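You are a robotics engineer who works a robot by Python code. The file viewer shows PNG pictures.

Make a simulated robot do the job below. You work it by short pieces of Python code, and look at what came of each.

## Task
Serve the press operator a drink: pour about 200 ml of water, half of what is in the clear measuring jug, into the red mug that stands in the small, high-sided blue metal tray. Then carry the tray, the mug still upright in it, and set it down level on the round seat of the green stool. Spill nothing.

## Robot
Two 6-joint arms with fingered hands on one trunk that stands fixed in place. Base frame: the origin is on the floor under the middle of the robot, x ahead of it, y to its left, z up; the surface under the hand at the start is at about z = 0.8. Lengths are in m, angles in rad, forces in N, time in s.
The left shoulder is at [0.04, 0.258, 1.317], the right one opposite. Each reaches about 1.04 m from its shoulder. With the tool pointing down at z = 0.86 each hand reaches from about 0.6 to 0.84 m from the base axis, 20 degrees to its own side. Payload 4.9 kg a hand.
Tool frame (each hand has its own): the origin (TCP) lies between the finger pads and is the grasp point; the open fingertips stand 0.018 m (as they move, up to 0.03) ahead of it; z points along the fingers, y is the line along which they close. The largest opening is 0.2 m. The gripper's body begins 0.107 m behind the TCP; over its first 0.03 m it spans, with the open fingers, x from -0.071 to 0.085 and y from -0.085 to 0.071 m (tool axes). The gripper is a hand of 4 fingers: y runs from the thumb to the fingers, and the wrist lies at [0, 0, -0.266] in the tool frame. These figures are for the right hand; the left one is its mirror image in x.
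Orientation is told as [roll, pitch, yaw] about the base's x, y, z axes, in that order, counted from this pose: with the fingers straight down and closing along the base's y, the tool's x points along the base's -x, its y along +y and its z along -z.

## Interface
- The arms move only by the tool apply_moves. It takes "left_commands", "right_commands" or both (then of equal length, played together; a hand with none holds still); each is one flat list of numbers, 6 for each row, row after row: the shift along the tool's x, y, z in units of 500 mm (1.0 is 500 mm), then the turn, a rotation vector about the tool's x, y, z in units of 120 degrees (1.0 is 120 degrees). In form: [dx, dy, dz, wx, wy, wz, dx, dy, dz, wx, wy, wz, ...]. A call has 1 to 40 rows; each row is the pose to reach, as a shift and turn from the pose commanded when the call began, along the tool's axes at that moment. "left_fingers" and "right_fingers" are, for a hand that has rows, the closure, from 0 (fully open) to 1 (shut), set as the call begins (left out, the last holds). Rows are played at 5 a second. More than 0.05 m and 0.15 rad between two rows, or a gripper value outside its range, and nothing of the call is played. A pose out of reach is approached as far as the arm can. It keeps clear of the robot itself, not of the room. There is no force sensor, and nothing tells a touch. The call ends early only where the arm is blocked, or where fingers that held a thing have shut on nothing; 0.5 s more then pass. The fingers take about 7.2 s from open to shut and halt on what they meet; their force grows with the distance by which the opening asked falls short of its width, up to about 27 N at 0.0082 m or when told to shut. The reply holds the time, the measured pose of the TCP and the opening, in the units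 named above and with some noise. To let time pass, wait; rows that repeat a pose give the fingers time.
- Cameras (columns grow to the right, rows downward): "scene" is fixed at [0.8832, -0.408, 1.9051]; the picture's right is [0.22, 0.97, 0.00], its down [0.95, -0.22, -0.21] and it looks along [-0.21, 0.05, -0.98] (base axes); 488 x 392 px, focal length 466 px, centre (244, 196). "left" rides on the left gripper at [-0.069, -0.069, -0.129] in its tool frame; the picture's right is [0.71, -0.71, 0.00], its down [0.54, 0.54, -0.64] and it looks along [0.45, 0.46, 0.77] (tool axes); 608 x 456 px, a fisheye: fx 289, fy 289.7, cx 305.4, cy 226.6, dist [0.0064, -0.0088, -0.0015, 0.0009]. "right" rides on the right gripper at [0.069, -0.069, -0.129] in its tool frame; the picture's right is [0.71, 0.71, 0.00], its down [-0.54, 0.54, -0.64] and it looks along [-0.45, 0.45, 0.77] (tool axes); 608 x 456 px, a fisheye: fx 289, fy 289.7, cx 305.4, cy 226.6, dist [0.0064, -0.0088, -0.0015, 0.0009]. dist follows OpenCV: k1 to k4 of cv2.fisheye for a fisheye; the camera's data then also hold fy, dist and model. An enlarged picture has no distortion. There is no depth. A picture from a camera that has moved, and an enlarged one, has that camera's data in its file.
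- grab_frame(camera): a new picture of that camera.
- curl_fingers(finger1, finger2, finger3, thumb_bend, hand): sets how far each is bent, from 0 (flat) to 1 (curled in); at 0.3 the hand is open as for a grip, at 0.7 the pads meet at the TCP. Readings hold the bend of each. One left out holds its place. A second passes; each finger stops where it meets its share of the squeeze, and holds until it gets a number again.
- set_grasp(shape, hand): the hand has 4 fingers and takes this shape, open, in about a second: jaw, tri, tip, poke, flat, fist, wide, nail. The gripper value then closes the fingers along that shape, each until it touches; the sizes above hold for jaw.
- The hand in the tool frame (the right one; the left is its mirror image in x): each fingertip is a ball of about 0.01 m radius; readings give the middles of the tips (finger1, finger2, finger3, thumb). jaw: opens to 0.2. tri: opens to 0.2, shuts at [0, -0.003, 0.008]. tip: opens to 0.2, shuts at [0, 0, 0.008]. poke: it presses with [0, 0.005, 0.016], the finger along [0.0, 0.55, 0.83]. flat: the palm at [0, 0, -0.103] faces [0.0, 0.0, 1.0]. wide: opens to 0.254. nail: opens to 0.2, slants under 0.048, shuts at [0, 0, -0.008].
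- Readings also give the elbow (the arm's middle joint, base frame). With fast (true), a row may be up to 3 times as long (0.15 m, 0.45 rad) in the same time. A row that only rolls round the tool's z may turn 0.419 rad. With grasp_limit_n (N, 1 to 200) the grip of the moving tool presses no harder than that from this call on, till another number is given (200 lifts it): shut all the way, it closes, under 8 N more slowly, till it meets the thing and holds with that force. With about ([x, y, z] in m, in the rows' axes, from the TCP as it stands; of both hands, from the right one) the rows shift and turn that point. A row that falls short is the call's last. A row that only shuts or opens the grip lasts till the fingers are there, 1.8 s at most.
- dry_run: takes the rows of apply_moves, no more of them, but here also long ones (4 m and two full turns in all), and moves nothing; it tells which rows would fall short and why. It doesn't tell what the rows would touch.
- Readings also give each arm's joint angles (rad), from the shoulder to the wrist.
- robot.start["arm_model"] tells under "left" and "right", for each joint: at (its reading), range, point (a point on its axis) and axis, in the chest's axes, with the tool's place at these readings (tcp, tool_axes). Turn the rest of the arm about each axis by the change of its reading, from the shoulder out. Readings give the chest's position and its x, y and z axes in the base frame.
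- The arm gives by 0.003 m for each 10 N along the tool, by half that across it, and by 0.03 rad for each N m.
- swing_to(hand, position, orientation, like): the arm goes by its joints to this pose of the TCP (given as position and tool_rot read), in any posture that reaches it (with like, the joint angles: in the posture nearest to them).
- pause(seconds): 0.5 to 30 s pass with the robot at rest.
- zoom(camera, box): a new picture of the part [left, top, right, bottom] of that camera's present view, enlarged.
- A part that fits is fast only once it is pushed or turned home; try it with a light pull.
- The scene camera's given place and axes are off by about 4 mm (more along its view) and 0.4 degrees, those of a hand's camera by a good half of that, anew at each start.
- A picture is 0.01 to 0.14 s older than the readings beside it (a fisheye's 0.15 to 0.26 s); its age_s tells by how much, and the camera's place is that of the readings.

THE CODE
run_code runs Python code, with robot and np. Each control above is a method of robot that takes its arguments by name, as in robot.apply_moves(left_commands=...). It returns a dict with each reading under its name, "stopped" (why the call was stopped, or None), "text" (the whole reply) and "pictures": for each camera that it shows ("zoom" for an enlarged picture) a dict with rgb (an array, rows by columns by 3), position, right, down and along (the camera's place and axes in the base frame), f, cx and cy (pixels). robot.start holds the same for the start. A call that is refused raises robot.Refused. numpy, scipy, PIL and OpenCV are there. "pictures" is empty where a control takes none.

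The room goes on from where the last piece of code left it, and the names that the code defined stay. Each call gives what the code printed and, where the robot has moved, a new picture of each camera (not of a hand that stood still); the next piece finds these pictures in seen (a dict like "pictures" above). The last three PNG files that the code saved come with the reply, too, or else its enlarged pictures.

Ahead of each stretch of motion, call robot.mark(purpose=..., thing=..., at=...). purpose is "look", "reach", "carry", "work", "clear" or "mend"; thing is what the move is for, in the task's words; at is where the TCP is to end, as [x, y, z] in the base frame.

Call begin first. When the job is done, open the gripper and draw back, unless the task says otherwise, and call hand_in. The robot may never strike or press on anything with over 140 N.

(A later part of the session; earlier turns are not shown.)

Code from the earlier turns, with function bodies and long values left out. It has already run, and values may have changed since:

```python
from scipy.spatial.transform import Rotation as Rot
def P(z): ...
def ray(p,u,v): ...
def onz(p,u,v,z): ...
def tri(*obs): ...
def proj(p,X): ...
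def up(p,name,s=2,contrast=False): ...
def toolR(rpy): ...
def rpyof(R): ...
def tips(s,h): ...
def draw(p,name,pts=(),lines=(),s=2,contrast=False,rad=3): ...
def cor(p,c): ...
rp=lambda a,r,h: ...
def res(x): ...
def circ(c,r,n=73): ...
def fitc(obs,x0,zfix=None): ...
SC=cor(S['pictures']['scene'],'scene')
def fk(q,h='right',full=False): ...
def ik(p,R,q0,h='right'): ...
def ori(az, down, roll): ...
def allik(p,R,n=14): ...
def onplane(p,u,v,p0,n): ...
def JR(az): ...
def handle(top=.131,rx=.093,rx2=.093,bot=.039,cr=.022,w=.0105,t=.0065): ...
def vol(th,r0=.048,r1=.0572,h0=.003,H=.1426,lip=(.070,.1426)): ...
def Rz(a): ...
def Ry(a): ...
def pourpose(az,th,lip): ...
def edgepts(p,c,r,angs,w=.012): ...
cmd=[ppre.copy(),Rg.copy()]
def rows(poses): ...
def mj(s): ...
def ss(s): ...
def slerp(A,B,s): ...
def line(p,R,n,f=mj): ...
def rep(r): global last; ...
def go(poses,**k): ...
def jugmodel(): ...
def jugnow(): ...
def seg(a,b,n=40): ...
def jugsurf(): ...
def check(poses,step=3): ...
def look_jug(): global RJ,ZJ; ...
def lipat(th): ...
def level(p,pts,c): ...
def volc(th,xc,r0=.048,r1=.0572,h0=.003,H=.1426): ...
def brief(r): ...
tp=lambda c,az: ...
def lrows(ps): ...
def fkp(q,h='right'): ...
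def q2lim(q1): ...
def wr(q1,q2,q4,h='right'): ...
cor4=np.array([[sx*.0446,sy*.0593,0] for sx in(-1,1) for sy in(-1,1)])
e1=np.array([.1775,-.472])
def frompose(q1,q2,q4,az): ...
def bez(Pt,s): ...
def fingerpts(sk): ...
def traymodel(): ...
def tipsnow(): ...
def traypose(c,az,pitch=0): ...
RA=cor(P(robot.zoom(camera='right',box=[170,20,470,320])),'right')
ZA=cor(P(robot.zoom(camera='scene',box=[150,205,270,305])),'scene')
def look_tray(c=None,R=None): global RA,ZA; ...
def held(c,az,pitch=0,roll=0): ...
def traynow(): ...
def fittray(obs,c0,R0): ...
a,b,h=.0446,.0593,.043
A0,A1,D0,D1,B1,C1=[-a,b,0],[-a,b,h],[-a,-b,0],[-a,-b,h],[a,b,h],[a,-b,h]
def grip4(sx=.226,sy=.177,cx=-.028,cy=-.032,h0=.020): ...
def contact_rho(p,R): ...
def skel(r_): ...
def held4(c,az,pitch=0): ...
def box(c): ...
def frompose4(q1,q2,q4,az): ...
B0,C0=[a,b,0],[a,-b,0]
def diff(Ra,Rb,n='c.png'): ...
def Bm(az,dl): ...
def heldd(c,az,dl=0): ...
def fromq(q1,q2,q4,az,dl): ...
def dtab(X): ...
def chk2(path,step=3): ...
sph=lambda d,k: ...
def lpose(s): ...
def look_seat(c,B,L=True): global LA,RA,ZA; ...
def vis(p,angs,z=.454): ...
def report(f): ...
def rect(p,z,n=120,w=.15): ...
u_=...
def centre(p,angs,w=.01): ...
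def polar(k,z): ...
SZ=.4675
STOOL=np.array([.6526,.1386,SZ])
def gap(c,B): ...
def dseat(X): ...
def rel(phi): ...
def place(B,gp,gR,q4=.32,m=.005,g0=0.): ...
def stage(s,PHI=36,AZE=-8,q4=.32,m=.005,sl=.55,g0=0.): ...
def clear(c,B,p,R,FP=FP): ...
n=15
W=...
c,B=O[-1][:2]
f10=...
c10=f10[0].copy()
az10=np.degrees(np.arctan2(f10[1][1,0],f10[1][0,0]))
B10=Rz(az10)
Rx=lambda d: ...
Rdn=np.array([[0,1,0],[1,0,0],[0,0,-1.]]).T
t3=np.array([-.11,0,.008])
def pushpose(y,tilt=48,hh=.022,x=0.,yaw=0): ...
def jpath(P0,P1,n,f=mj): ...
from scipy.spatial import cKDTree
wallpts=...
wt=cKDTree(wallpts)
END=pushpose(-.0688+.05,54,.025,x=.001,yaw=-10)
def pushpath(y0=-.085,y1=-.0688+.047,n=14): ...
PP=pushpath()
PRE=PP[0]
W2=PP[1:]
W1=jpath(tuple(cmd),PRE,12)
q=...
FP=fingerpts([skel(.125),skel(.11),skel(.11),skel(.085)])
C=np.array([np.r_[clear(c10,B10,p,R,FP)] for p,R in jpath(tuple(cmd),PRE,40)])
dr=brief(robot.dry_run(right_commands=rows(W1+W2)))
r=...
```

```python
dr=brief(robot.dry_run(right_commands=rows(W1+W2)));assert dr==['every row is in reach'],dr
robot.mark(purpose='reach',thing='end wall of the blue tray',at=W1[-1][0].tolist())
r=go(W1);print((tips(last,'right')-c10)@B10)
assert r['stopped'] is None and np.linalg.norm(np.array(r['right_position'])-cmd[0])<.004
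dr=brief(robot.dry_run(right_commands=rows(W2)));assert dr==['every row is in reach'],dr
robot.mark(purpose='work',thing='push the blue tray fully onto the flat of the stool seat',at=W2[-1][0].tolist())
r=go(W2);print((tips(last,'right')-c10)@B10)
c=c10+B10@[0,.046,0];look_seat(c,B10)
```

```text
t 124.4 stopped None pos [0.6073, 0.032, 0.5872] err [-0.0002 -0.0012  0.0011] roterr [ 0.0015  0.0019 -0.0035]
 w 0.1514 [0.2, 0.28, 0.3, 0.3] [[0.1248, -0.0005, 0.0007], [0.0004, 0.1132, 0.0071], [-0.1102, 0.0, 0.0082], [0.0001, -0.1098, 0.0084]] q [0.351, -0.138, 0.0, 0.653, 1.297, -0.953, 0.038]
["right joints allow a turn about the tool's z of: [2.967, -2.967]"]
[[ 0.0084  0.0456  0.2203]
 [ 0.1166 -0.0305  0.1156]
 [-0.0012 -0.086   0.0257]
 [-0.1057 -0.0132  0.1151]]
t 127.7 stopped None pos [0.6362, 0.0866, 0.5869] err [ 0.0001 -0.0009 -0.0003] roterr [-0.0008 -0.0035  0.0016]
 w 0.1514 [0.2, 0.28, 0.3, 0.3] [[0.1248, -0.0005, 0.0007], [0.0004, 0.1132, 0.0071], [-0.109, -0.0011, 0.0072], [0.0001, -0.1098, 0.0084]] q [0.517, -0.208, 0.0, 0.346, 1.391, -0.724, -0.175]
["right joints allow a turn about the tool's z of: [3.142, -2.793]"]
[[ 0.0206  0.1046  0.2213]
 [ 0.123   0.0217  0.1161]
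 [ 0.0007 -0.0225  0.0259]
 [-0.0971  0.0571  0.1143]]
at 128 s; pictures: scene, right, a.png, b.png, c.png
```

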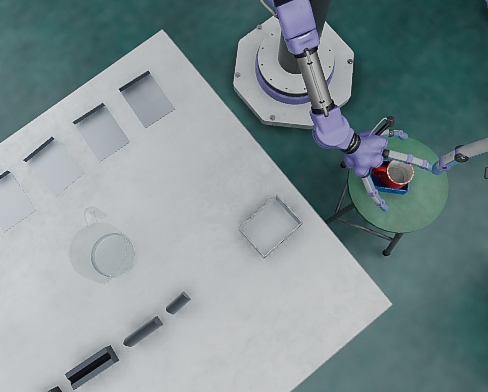

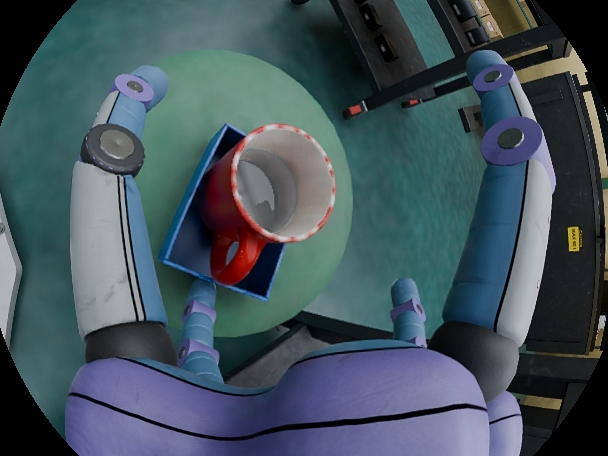

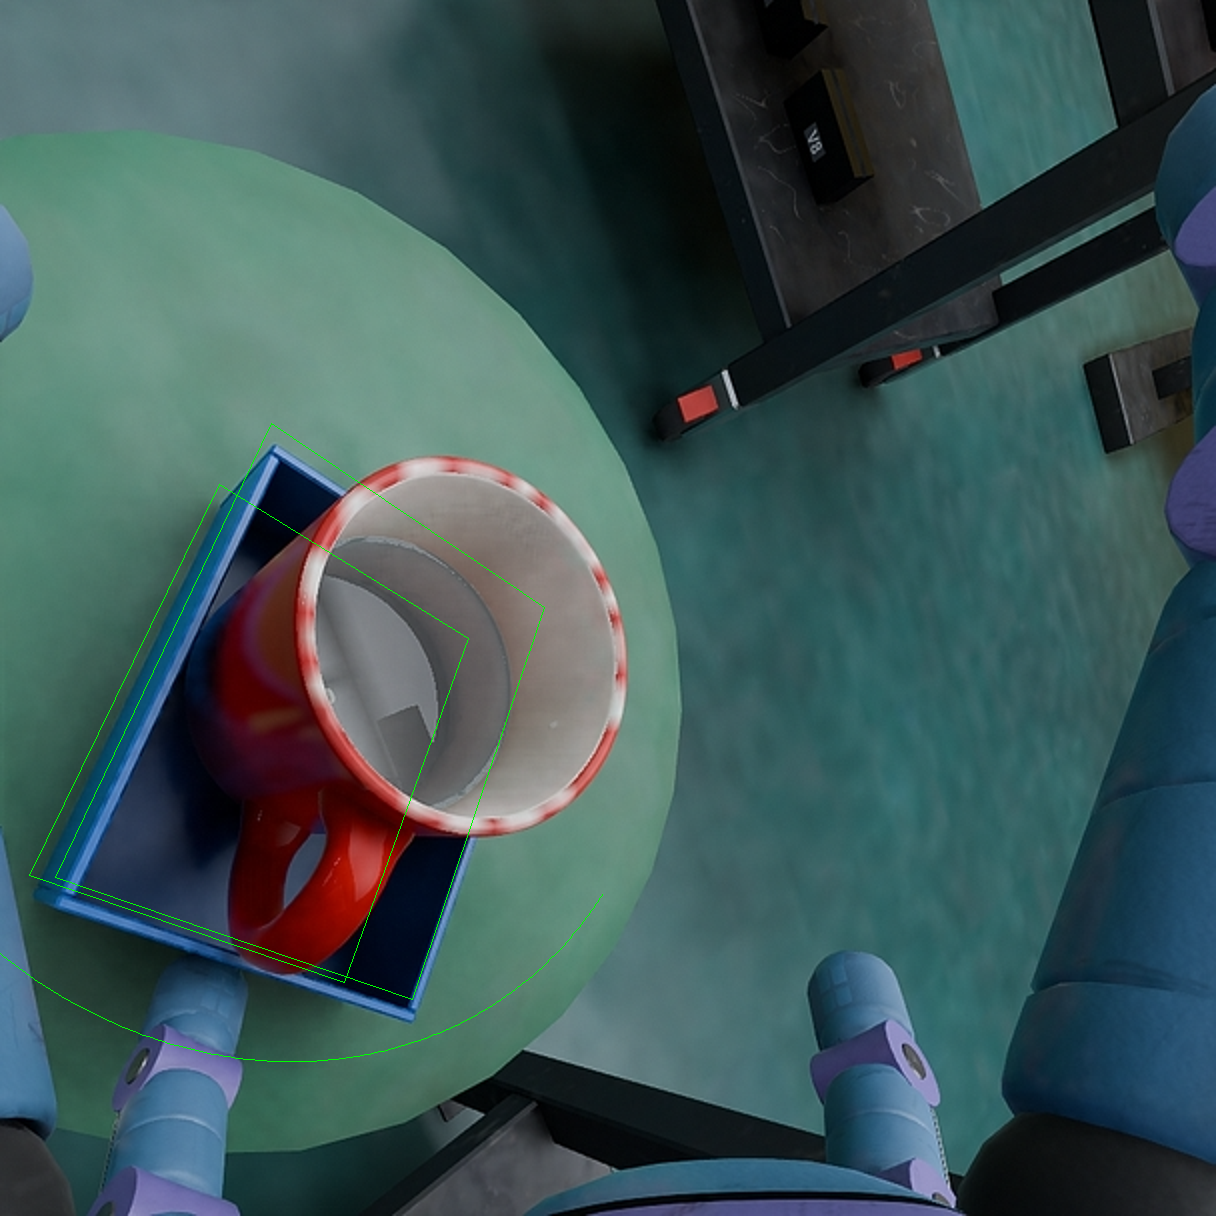

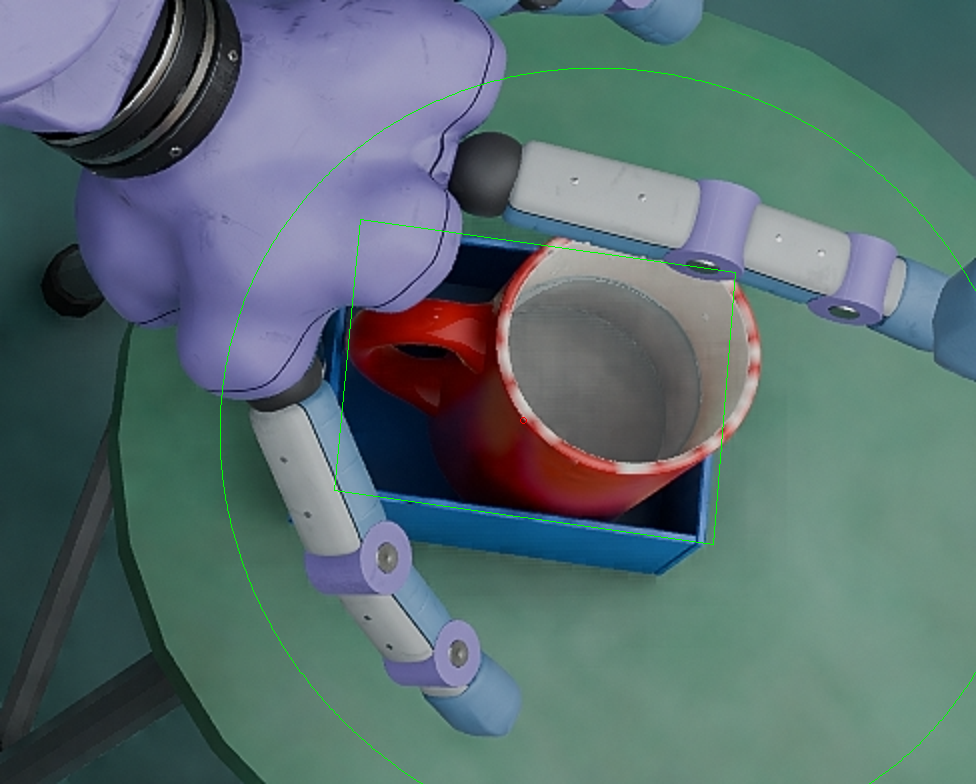

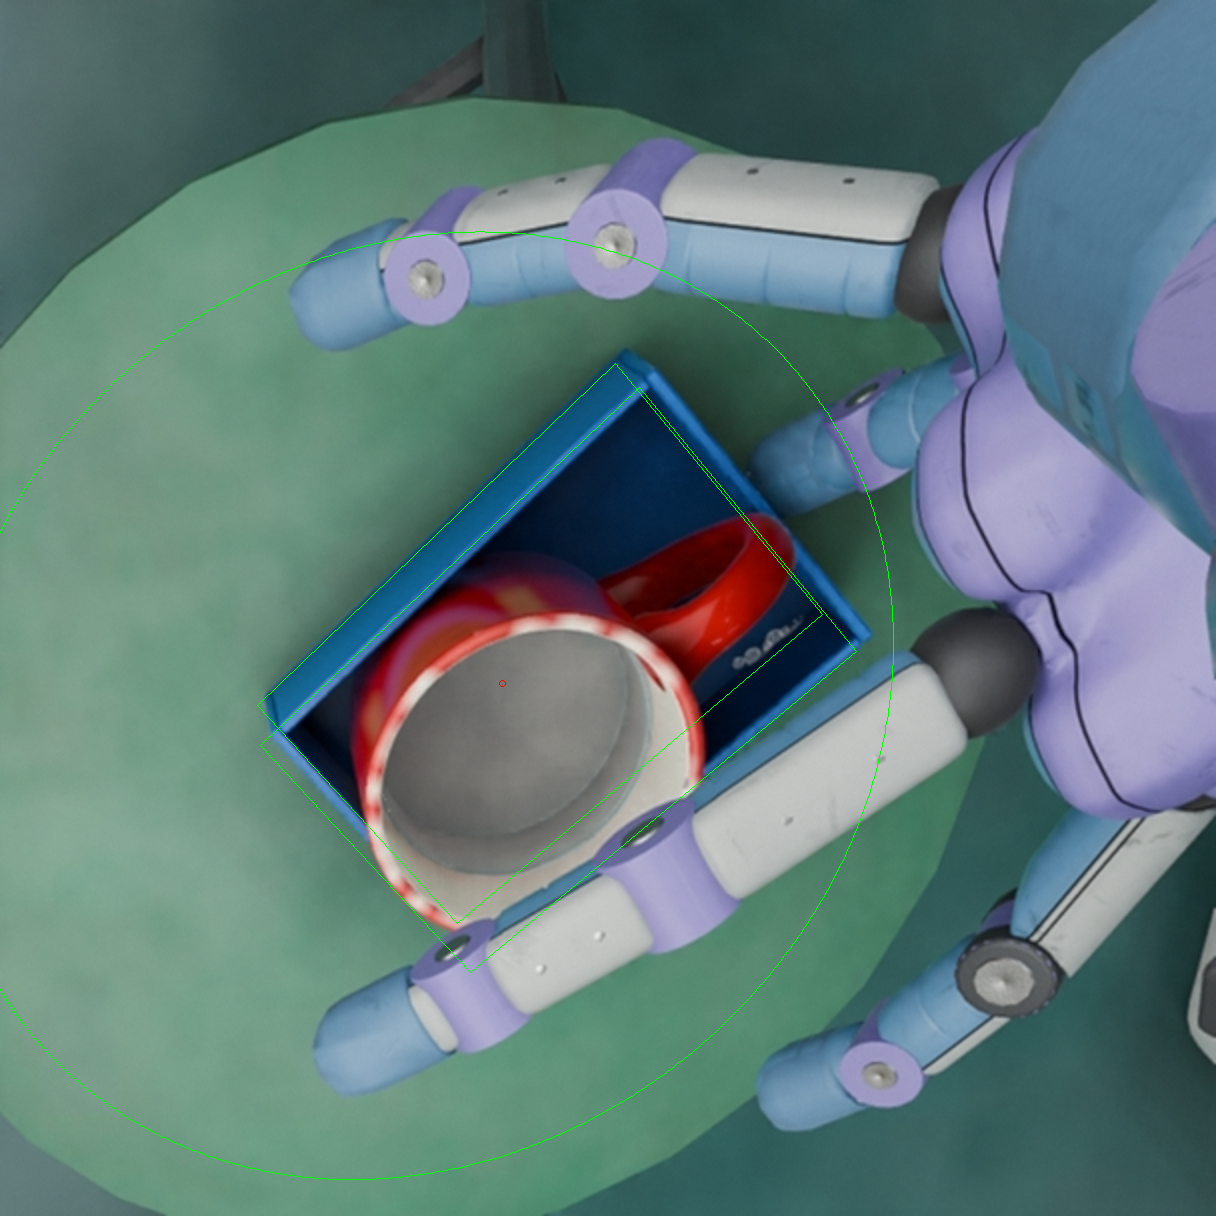

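```python
e0=onz(SC,(163,30),.8);e1=onz(SC,(392,304),.8);e0=np.ravel(e0);e1=np.ravel(e1);u_=(e1-e0)[:2]/np.linalg.norm((e1-e0)[:2]);nrm=np.array([-u_[1],u_[0]]);print(e0,e1,nrm)
p0,R0=cmd[0].copy(),cmd[1].copy()
ctl=[p0,p0+B10@[0,-.055,.01],p0+B10@[-.01,-.06,.09],p0+B10@[-.02,-.07,.2]]
def bz(s): return (1-s)**3*ctl[0]+3*s*(1-s)**2*ctl[1]+3*s*s*(1-s)*ctl[2]+s**3*ctl[3]
n=12;W=[(bz(s),Rz(14*ss(s))@R0) for s in [mj(i/n) for i in range(1,n+1)]]
c11=c10+B10@[0,.042,0];FP=fingerpts([skel(.125),skel(.113),skel(.11),skel(.11)]);q=last['right_joint angles'];ok=True
for p,R in W:
    w=p-.2657*R[:,2];q,e=ik(p,R,q);X=p+FP@R.T;dt=(w-e0)[:2]@nrm
    print(p.round(3),'wrist-table',dt.round(3),'fingers-table',((X-e0)[:,:2]@nrm).min().round(3),'mug',clear(c11,B10,p,R,FP)[0].min(),'m',round(q[1]-q2lim(q[0]),3),q[:4].round(2))
print(brief(robot.dry_run(right_commands=rows(W))))
```

```text
Traceback (most recent call last):
  File "code95", line 1, in <module>
    e0=onz(SC,(163,30),.8);e1=onz(SC,(392,304),.8);e0=np.ravel(e0);e1=np.ravel(e1);u_=(e1-e0)[:2]/np.linalg.norm((e1-e0)[:2]);nrm=np.array([-u_[1],u_[0]]);print(e0,e1,nrm)
TypeError: onz() missing 1 required positional argument: 'z'
at 128 s; pictures: none, as the robot has not moved
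```

```python
e0=np.ravel(onz(SC,163,30,.8));e1=np.ravel(onz(SC,392,304,.8));u_=(e1-e0)[:2]/np.linalg.norm((e1-e0)[:2]);nrm=np.array([-u_[1],u_[0]]);print(e0,e1,nrm)
p0,R0=cmd[0].copy(),cmd[1].copy()
ctl=[p0,p0+B10@[0,-.055,.01],p0+B10@[-.01,-.06,.09],p0+B10@[-.02,-.07,.2]]
def bz(s): return (1-s)**3*ctl[0]+3*s*(1-s)**2*ctl[1]+3*s*s*(1-s)*ctl[2]+s**3*ctl[3]
n=12;W=[(bz(s),R0) for s in [mj(i/n) for i in range(1,n+1)]]
c11=c10+B10@[0,.042,0];FP=fingerpts([skel(.125),skel(.113),skel(.11),skel(.11)]);q=last['right_joint angles'];ok=True
for p,R in W:
    w=p-.2657*R[:,2];q,e=ik(p,R,q);X=p+FP@R.T;dt=(w-e0)[:2]@nrm
    print(p.round(3),'wrist-table',dt.round(3),'fingers-table',((X-e0)[:,:2]@nrm).min().round(3),'mug',clear(c11,B10,p,R,FP)[0].min(),'m',round(q[1]-q2lim(q[0]),3),q[:4].round(2))
print(brief(robot.dry_run(right_commands=rows(W))))
```

```text
[ 0.175  -0.4722  0.8   ] [ 0.9787 -0.0893  0.8   ] [-0.4301  0.9028]
[0.636 0.087 0.587] wrist-table 0.184 fingers-table 0.202 mug 0.016 m 0.011 [ 0.51 -0.21  0.    0.35]
[0.634 0.082 0.589] wrist-table 0.181 fingers-table 0.199 mug 0.019 m 0.004 [ 0.48 -0.2   0.    0.42]
[0.63  0.073 0.593] wrist-table 0.174 fingers-table 0.192 mug 0.025 m -0.008 [ 0.41 -0.2   0.    0.54]
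[0.625 0.061 0.602] wrist-table 0.166 fingers-table 0.184 mug 0.035 m -0.023 [ 0.34 -0.19  0.    0.69]
[0.618 0.05  0.621] wrist-table 0.159 fingers-table 0.177 mug 0.046 m -0.03 [ 0.26 -0.18  0.    0.87]
[0.611 0.041 0.65 ] wrist-table 0.154 fingers-table 0.172 mug 0.062 m -0.032 [ 0.18 -0.19  0.    1.05]
[0.605 0.036 0.685] wrist-table 0.152 fingers-table 0.169 mug 0.085 m -0.043 [ 0.12 -0.2   0.    1.22]
[0.6   0.033 0.722] wrist-table 0.151 fingers-table 0.169 mug 0.113 m -0.06 [ 0.07 -0.21  0.    1.37]
[0.596 0.031 0.754] wrist-table 0.151 fingers-table 0.169 mug 0.139 m -0.076 [ 0.05 -0.23  0.    1.48]
[0.593 0.03  0.776] wrist-table 0.152 fingers-table 0.169 mug 0.158 m -0.089 [ 0.03 -0.24  0.    1.54]
[0.592 0.03  0.786] wrist-table 0.152 fingers-table 0.169 mug 0.166 m -0.095 [ 0.03 -0.25  0.    1.57]
[0.592 0.03  0.787] wrist-table 0.152 fingers-table 0.169 mug 0.168 m -0.096 [ 0.03 -0.25  0.    1.58]
["right hand would fall short: row 3, 4, 5, 6, 7, 8, 9, 10, 11, 12 (row 3: the arm would meet the robot's body; short by 0.004 m and 0.0 rad; no clear posture reaches the last pose from here; it does with the tool turned by [0.07, 0.122, 0.209] rad about the base axes)"]
at 128 s; pictures: scene
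```

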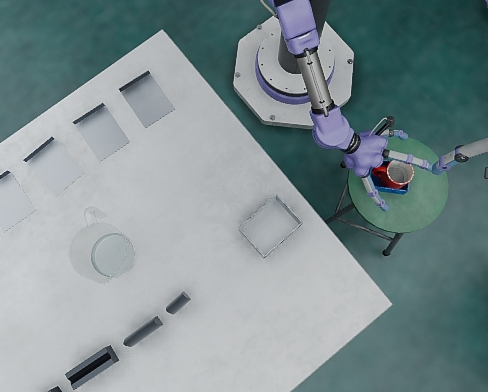

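```python
q0_,_=ik(p0,R0,last['right_joint angles']);Q=[q0_[[0,1,3]],np.array([.37,-.125,.66]),np.array([.26,-.135,1.25])]
W=[];mins=[]
for i in range(1,n+1):
    s=mj(i/n);qq=(1-s)**2*Q[0]+2*s*(1-s)*Q[1]+s*s*Q[2];R=Rz(12*s)@R0;w=wr(*qq);p=w+.2657*R[:,2];W.append((p,R));X=p+FP@R.T
    mins.append([(w-e0)[:2]@nrm,((X-e0)[:,:2]@nrm).min(),clear(c11,B10,p,R,FP)[0].min(),clear(c11,B10,p,R,FP)[1].min()])
    print(p.round(3),'f3',((X[53]-c11)@B10).round(4),np.round(mins[-1],3),'m',round(qq[1]-q2lim(qq[0]),3))
dr=brief(robot.dry_run(right_commands=rows(W)));print(dr);mins=np.min(mins,0)
assert dr==['every row is in reach'] and mins[0]>.09 and mins[1]>.06 and mins[2]>.014 and mins[3]>.02
robot.mark(purpose='clear',thing='blue tray on the stool',at=W[-1][0].tolist())
r=go(W)
look_seat(c11,B10)
```

```text
[0.636 0.087 0.587] f3 [ 0.0012 -0.0644  0.025 ] [0.184 0.202 0.015 0.025] m 0.013
[0.636 0.083 0.588] f3 [ 0.0024 -0.0678  0.0255] [0.18  0.199 0.018 0.025] m 0.016
[0.635 0.076 0.59 ] f3 [ 0.0052 -0.0751  0.0274] [0.171 0.193 0.023 0.027] m 0.02
[0.635 0.066 0.596] f3 [ 0.0101 -0.0851  0.0333] [0.158 0.184 0.03  0.033] m 0.025
[0.636 0.054 0.608] f3 [ 0.0169 -0.096   0.0461] [0.142 0.173 0.039 0.048] m 0.029
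[0.637 0.043 0.63 ] f3 [ 0.0243 -0.1057  0.068 ] [0.126 0.163 0.051 0.072] m 0.03
[0.639 0.034 0.66 ] f3 [ 0.0306 -0.1136  0.0982] [0.112 0.155 0.069 0.103] m 0.028
[0.638 0.028 0.695] f3 [ 0.0339 -0.1197  0.1323] [0.102 0.149 0.093 0.138] m 0.022
[0.635 0.023 0.726] f3 [ 0.0343 -0.1244  0.1637] [0.096 0.146 0.117 0.169] m 0.021
[0.632 0.021 0.748] f3 [ 0.0331 -0.1277  0.1858] [0.093 0.145 0.135 0.191] m 0.021
[0.631 0.02  0.758] f3 [ 0.0322 -0.1293  0.1962] [0.092 0.145 0.144 0.202] m 0.02
[0.63 0.02 0.76] f3 [ 0.032  -0.1296  0.198 ] [0.092 0.145 0.146 0.203] m 0.02
['every row is in reach']
t 130.5 stopped None pos [0.6295, 0.0205, 0.7595] err [-0.0007  0.0007 -0.0007] roterr [ 0.0018 -0.0012 -0.0007]
 w 0.1513 [0.2, 0.28, 0.3, 0.3] [[0.1248, -0.0005, 0.0007], [0.0004, 0.1132, 0.0071], [-0.1104, -0.0009, 0.0085], [0.0001, -0.1098, 0.0084]] q [0.26, -0.136, 0.0, 1.251, 1.237, -1.468, 0.59]
["right joints allow a turn about the tool's z of: [2.269, -3.491]"]
at 131 s; pictures: scene, right, a.png, b.png, c.png
```

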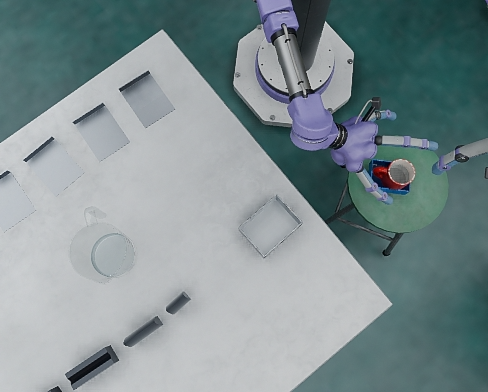

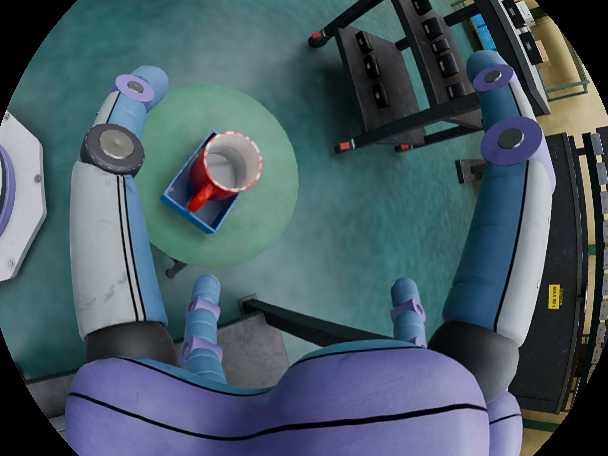

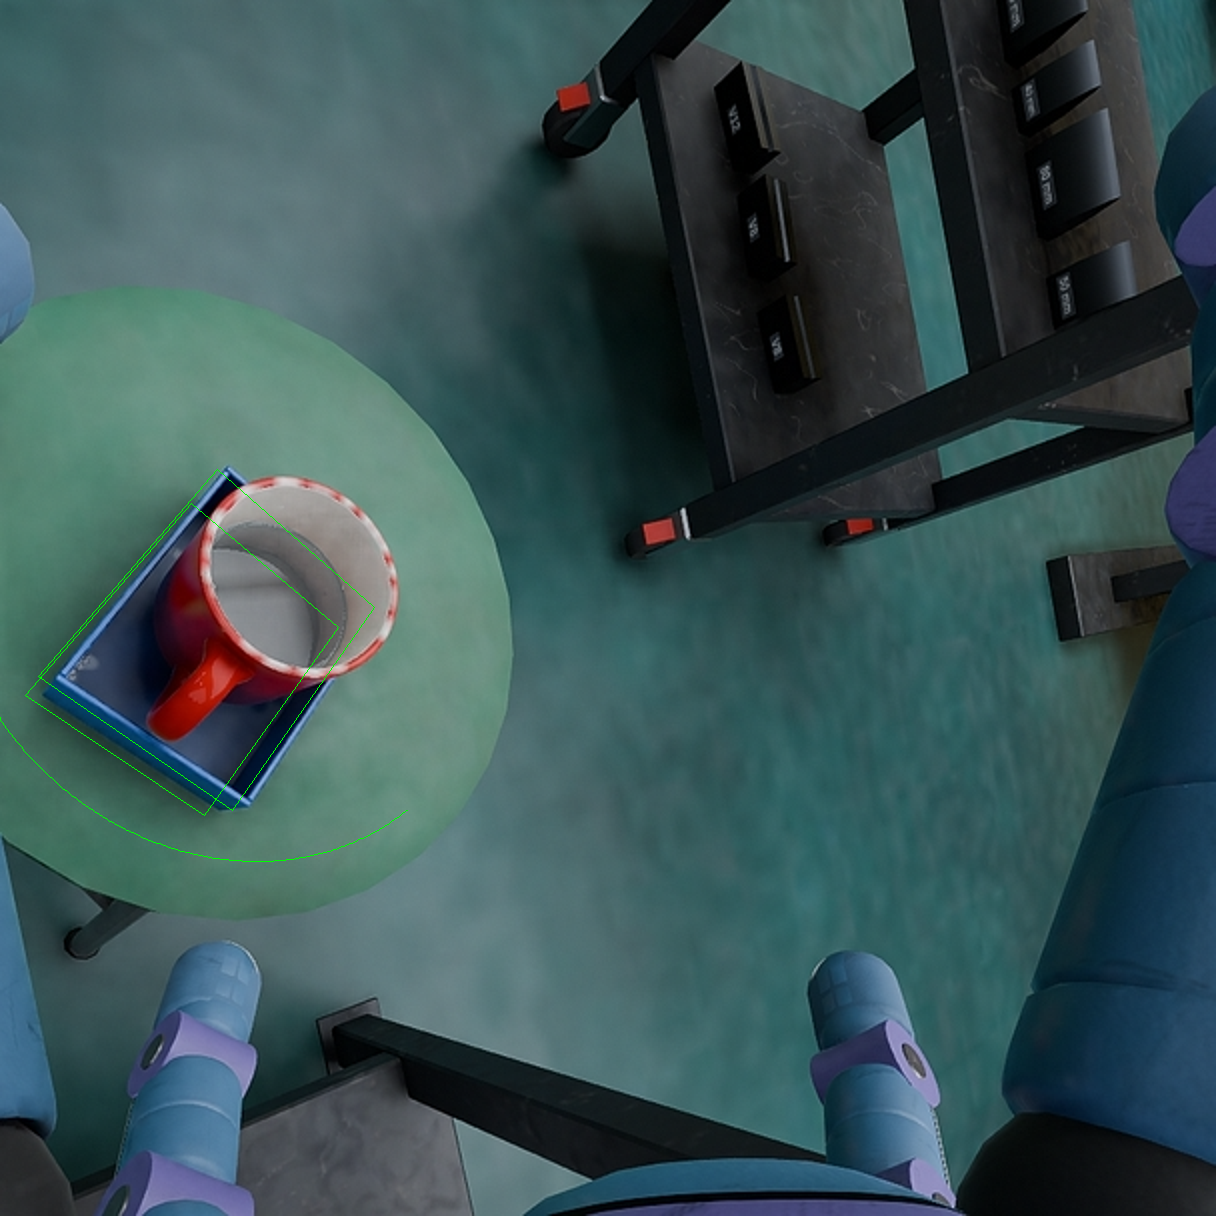

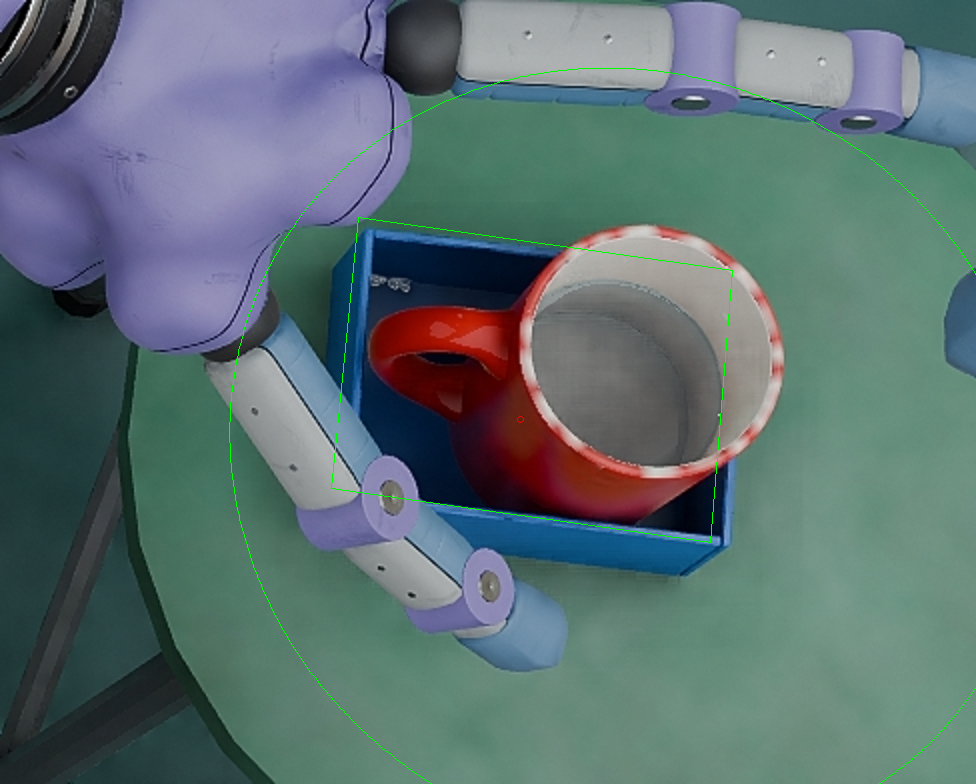

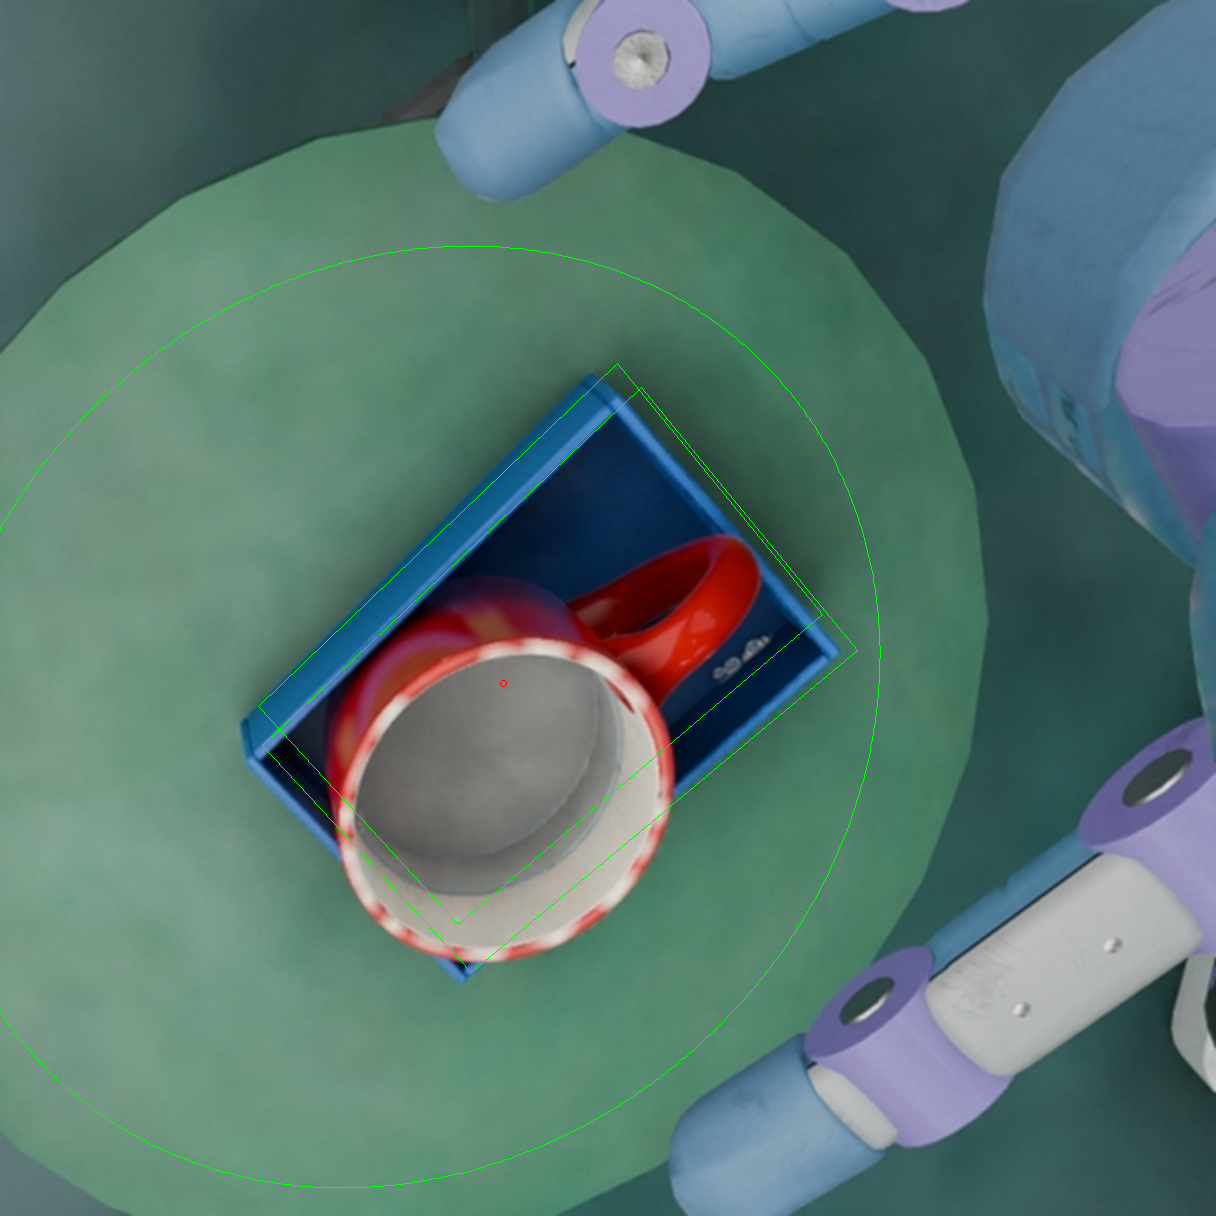

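```python
f11=fittray([(RA,A1,(227,465)),(RA,D1,(55,680)),(RA,C1,(249,806)),(ZA,B1,(728,546)),(ZA,B0,(683,576)),(ZA,D1,(367,229)),(ZA,D0,(332,271)),(LA,B0,(240,722)),(LA,B1,(244,762)),(LA,A1,(461,984)),(LA,D1,(841,654)),(LA,C0,(592,374)),(LA,C1,(616,398))],c11,B10)
report(f11);print('offset',np.linalg.norm((f11[0]-STOOL)[:2]),'corners',np.linalg.norm((f11[0]+cor4@f11[1].T-STOOL)[:,:2],axis=1))
from PIL import Image
bx=[340,125,460,240]
z1=P(robot.zoom(camera='scene',box=bx))['rgb'];r=robot.pause(seconds=2);z2=P(robot.zoom(camera='scene',box=bx))['rgb']
def cen(im):
    im=im.astype(int);m=(im[...,0]>im[...,1]+50)&(im[...,0]>im[...,2]+50);return np.argwhere(m).mean(0)
print(cen(z1),cen(z2))
Image.fromarray(np.hstack([z1,z2])).save('a.png')
s0=robot.start['pictures']['scene']['rgb'];s1=robot.grab_frame(camera='scene')['pictures']['scene']['rgb']
Image.fromarray(np.hstack([s0,s1])).resize((1952,784)).save('b.png')
z3=P(robot.zoom(camera='scene',box=[50,140,260,310]))['rgb'];Image.fromarray(z3).resize((z3.shape[1]*2,z3.shape[0]*2)).save('c.png')
```

```text
tray [0.6338 0.1017 0.4696] tilt 0.6 toward 178.0 az -20.0 res 4.2
 COM [0.6375 0.1098 0.5017] off 0.0325 gap 0.0015
 tips [[ 0.0254 -0.0045  0.3916]
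 [ 0.1398 -0.0676  0.2849]
 [ 0.0265 -0.1333  0.1946]
 [-0.0832 -0.0729  0.2862]]
offset 0.04139582497993792 corners [0.112  0.0528 0.1079 0.0436]
[176.4162 205.0119] [176.3637 205.0452]
at 133 s; pictures: scene, a.png, b.png, c.png
```

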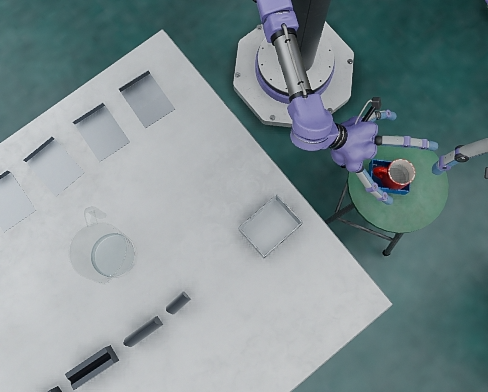

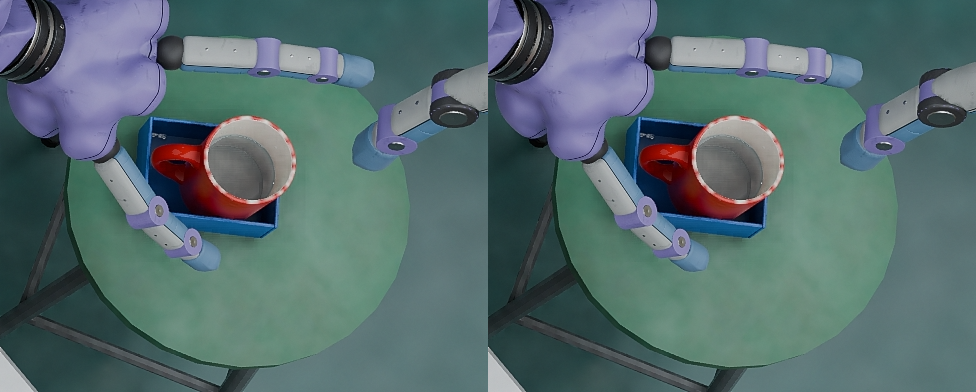

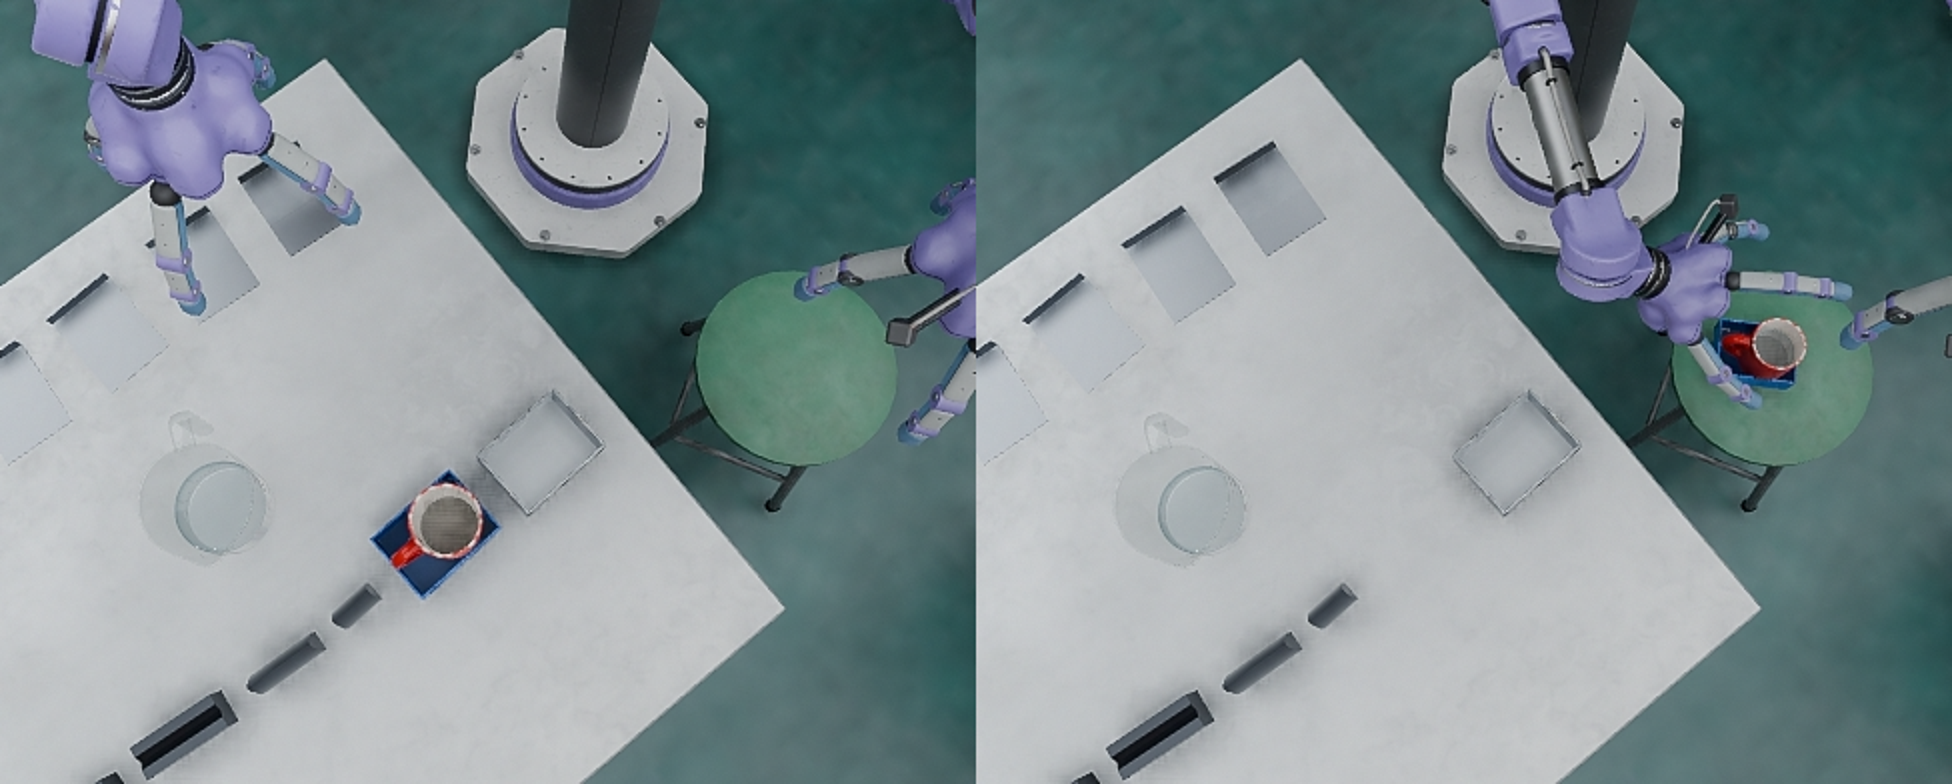

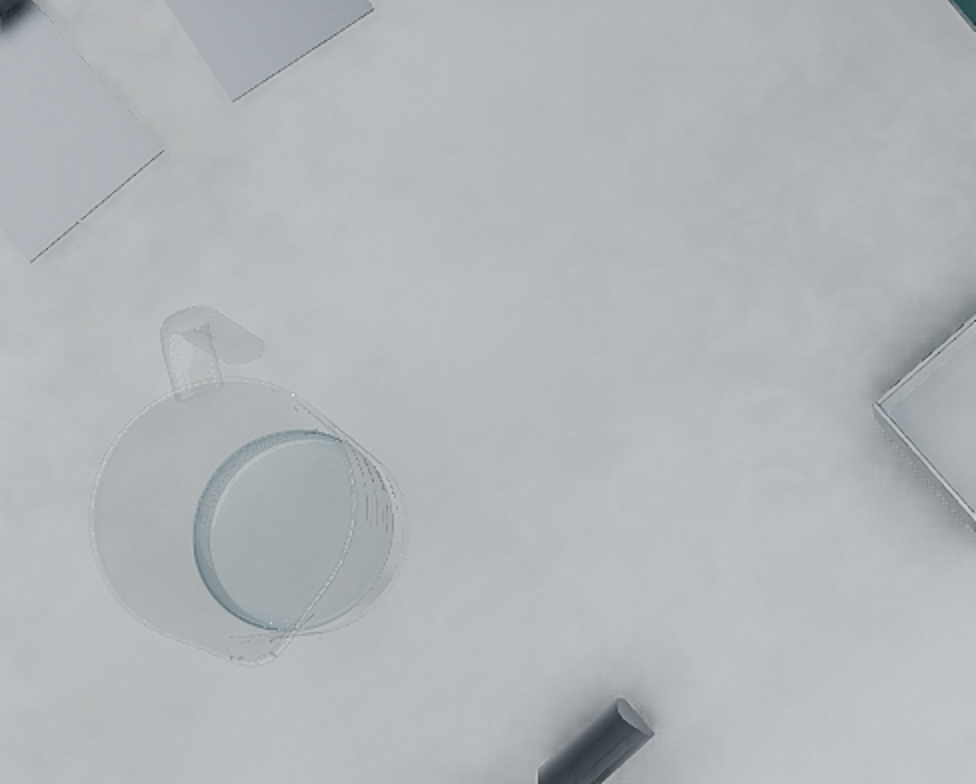

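Request:
hand_in()

```text
Handed in.
```

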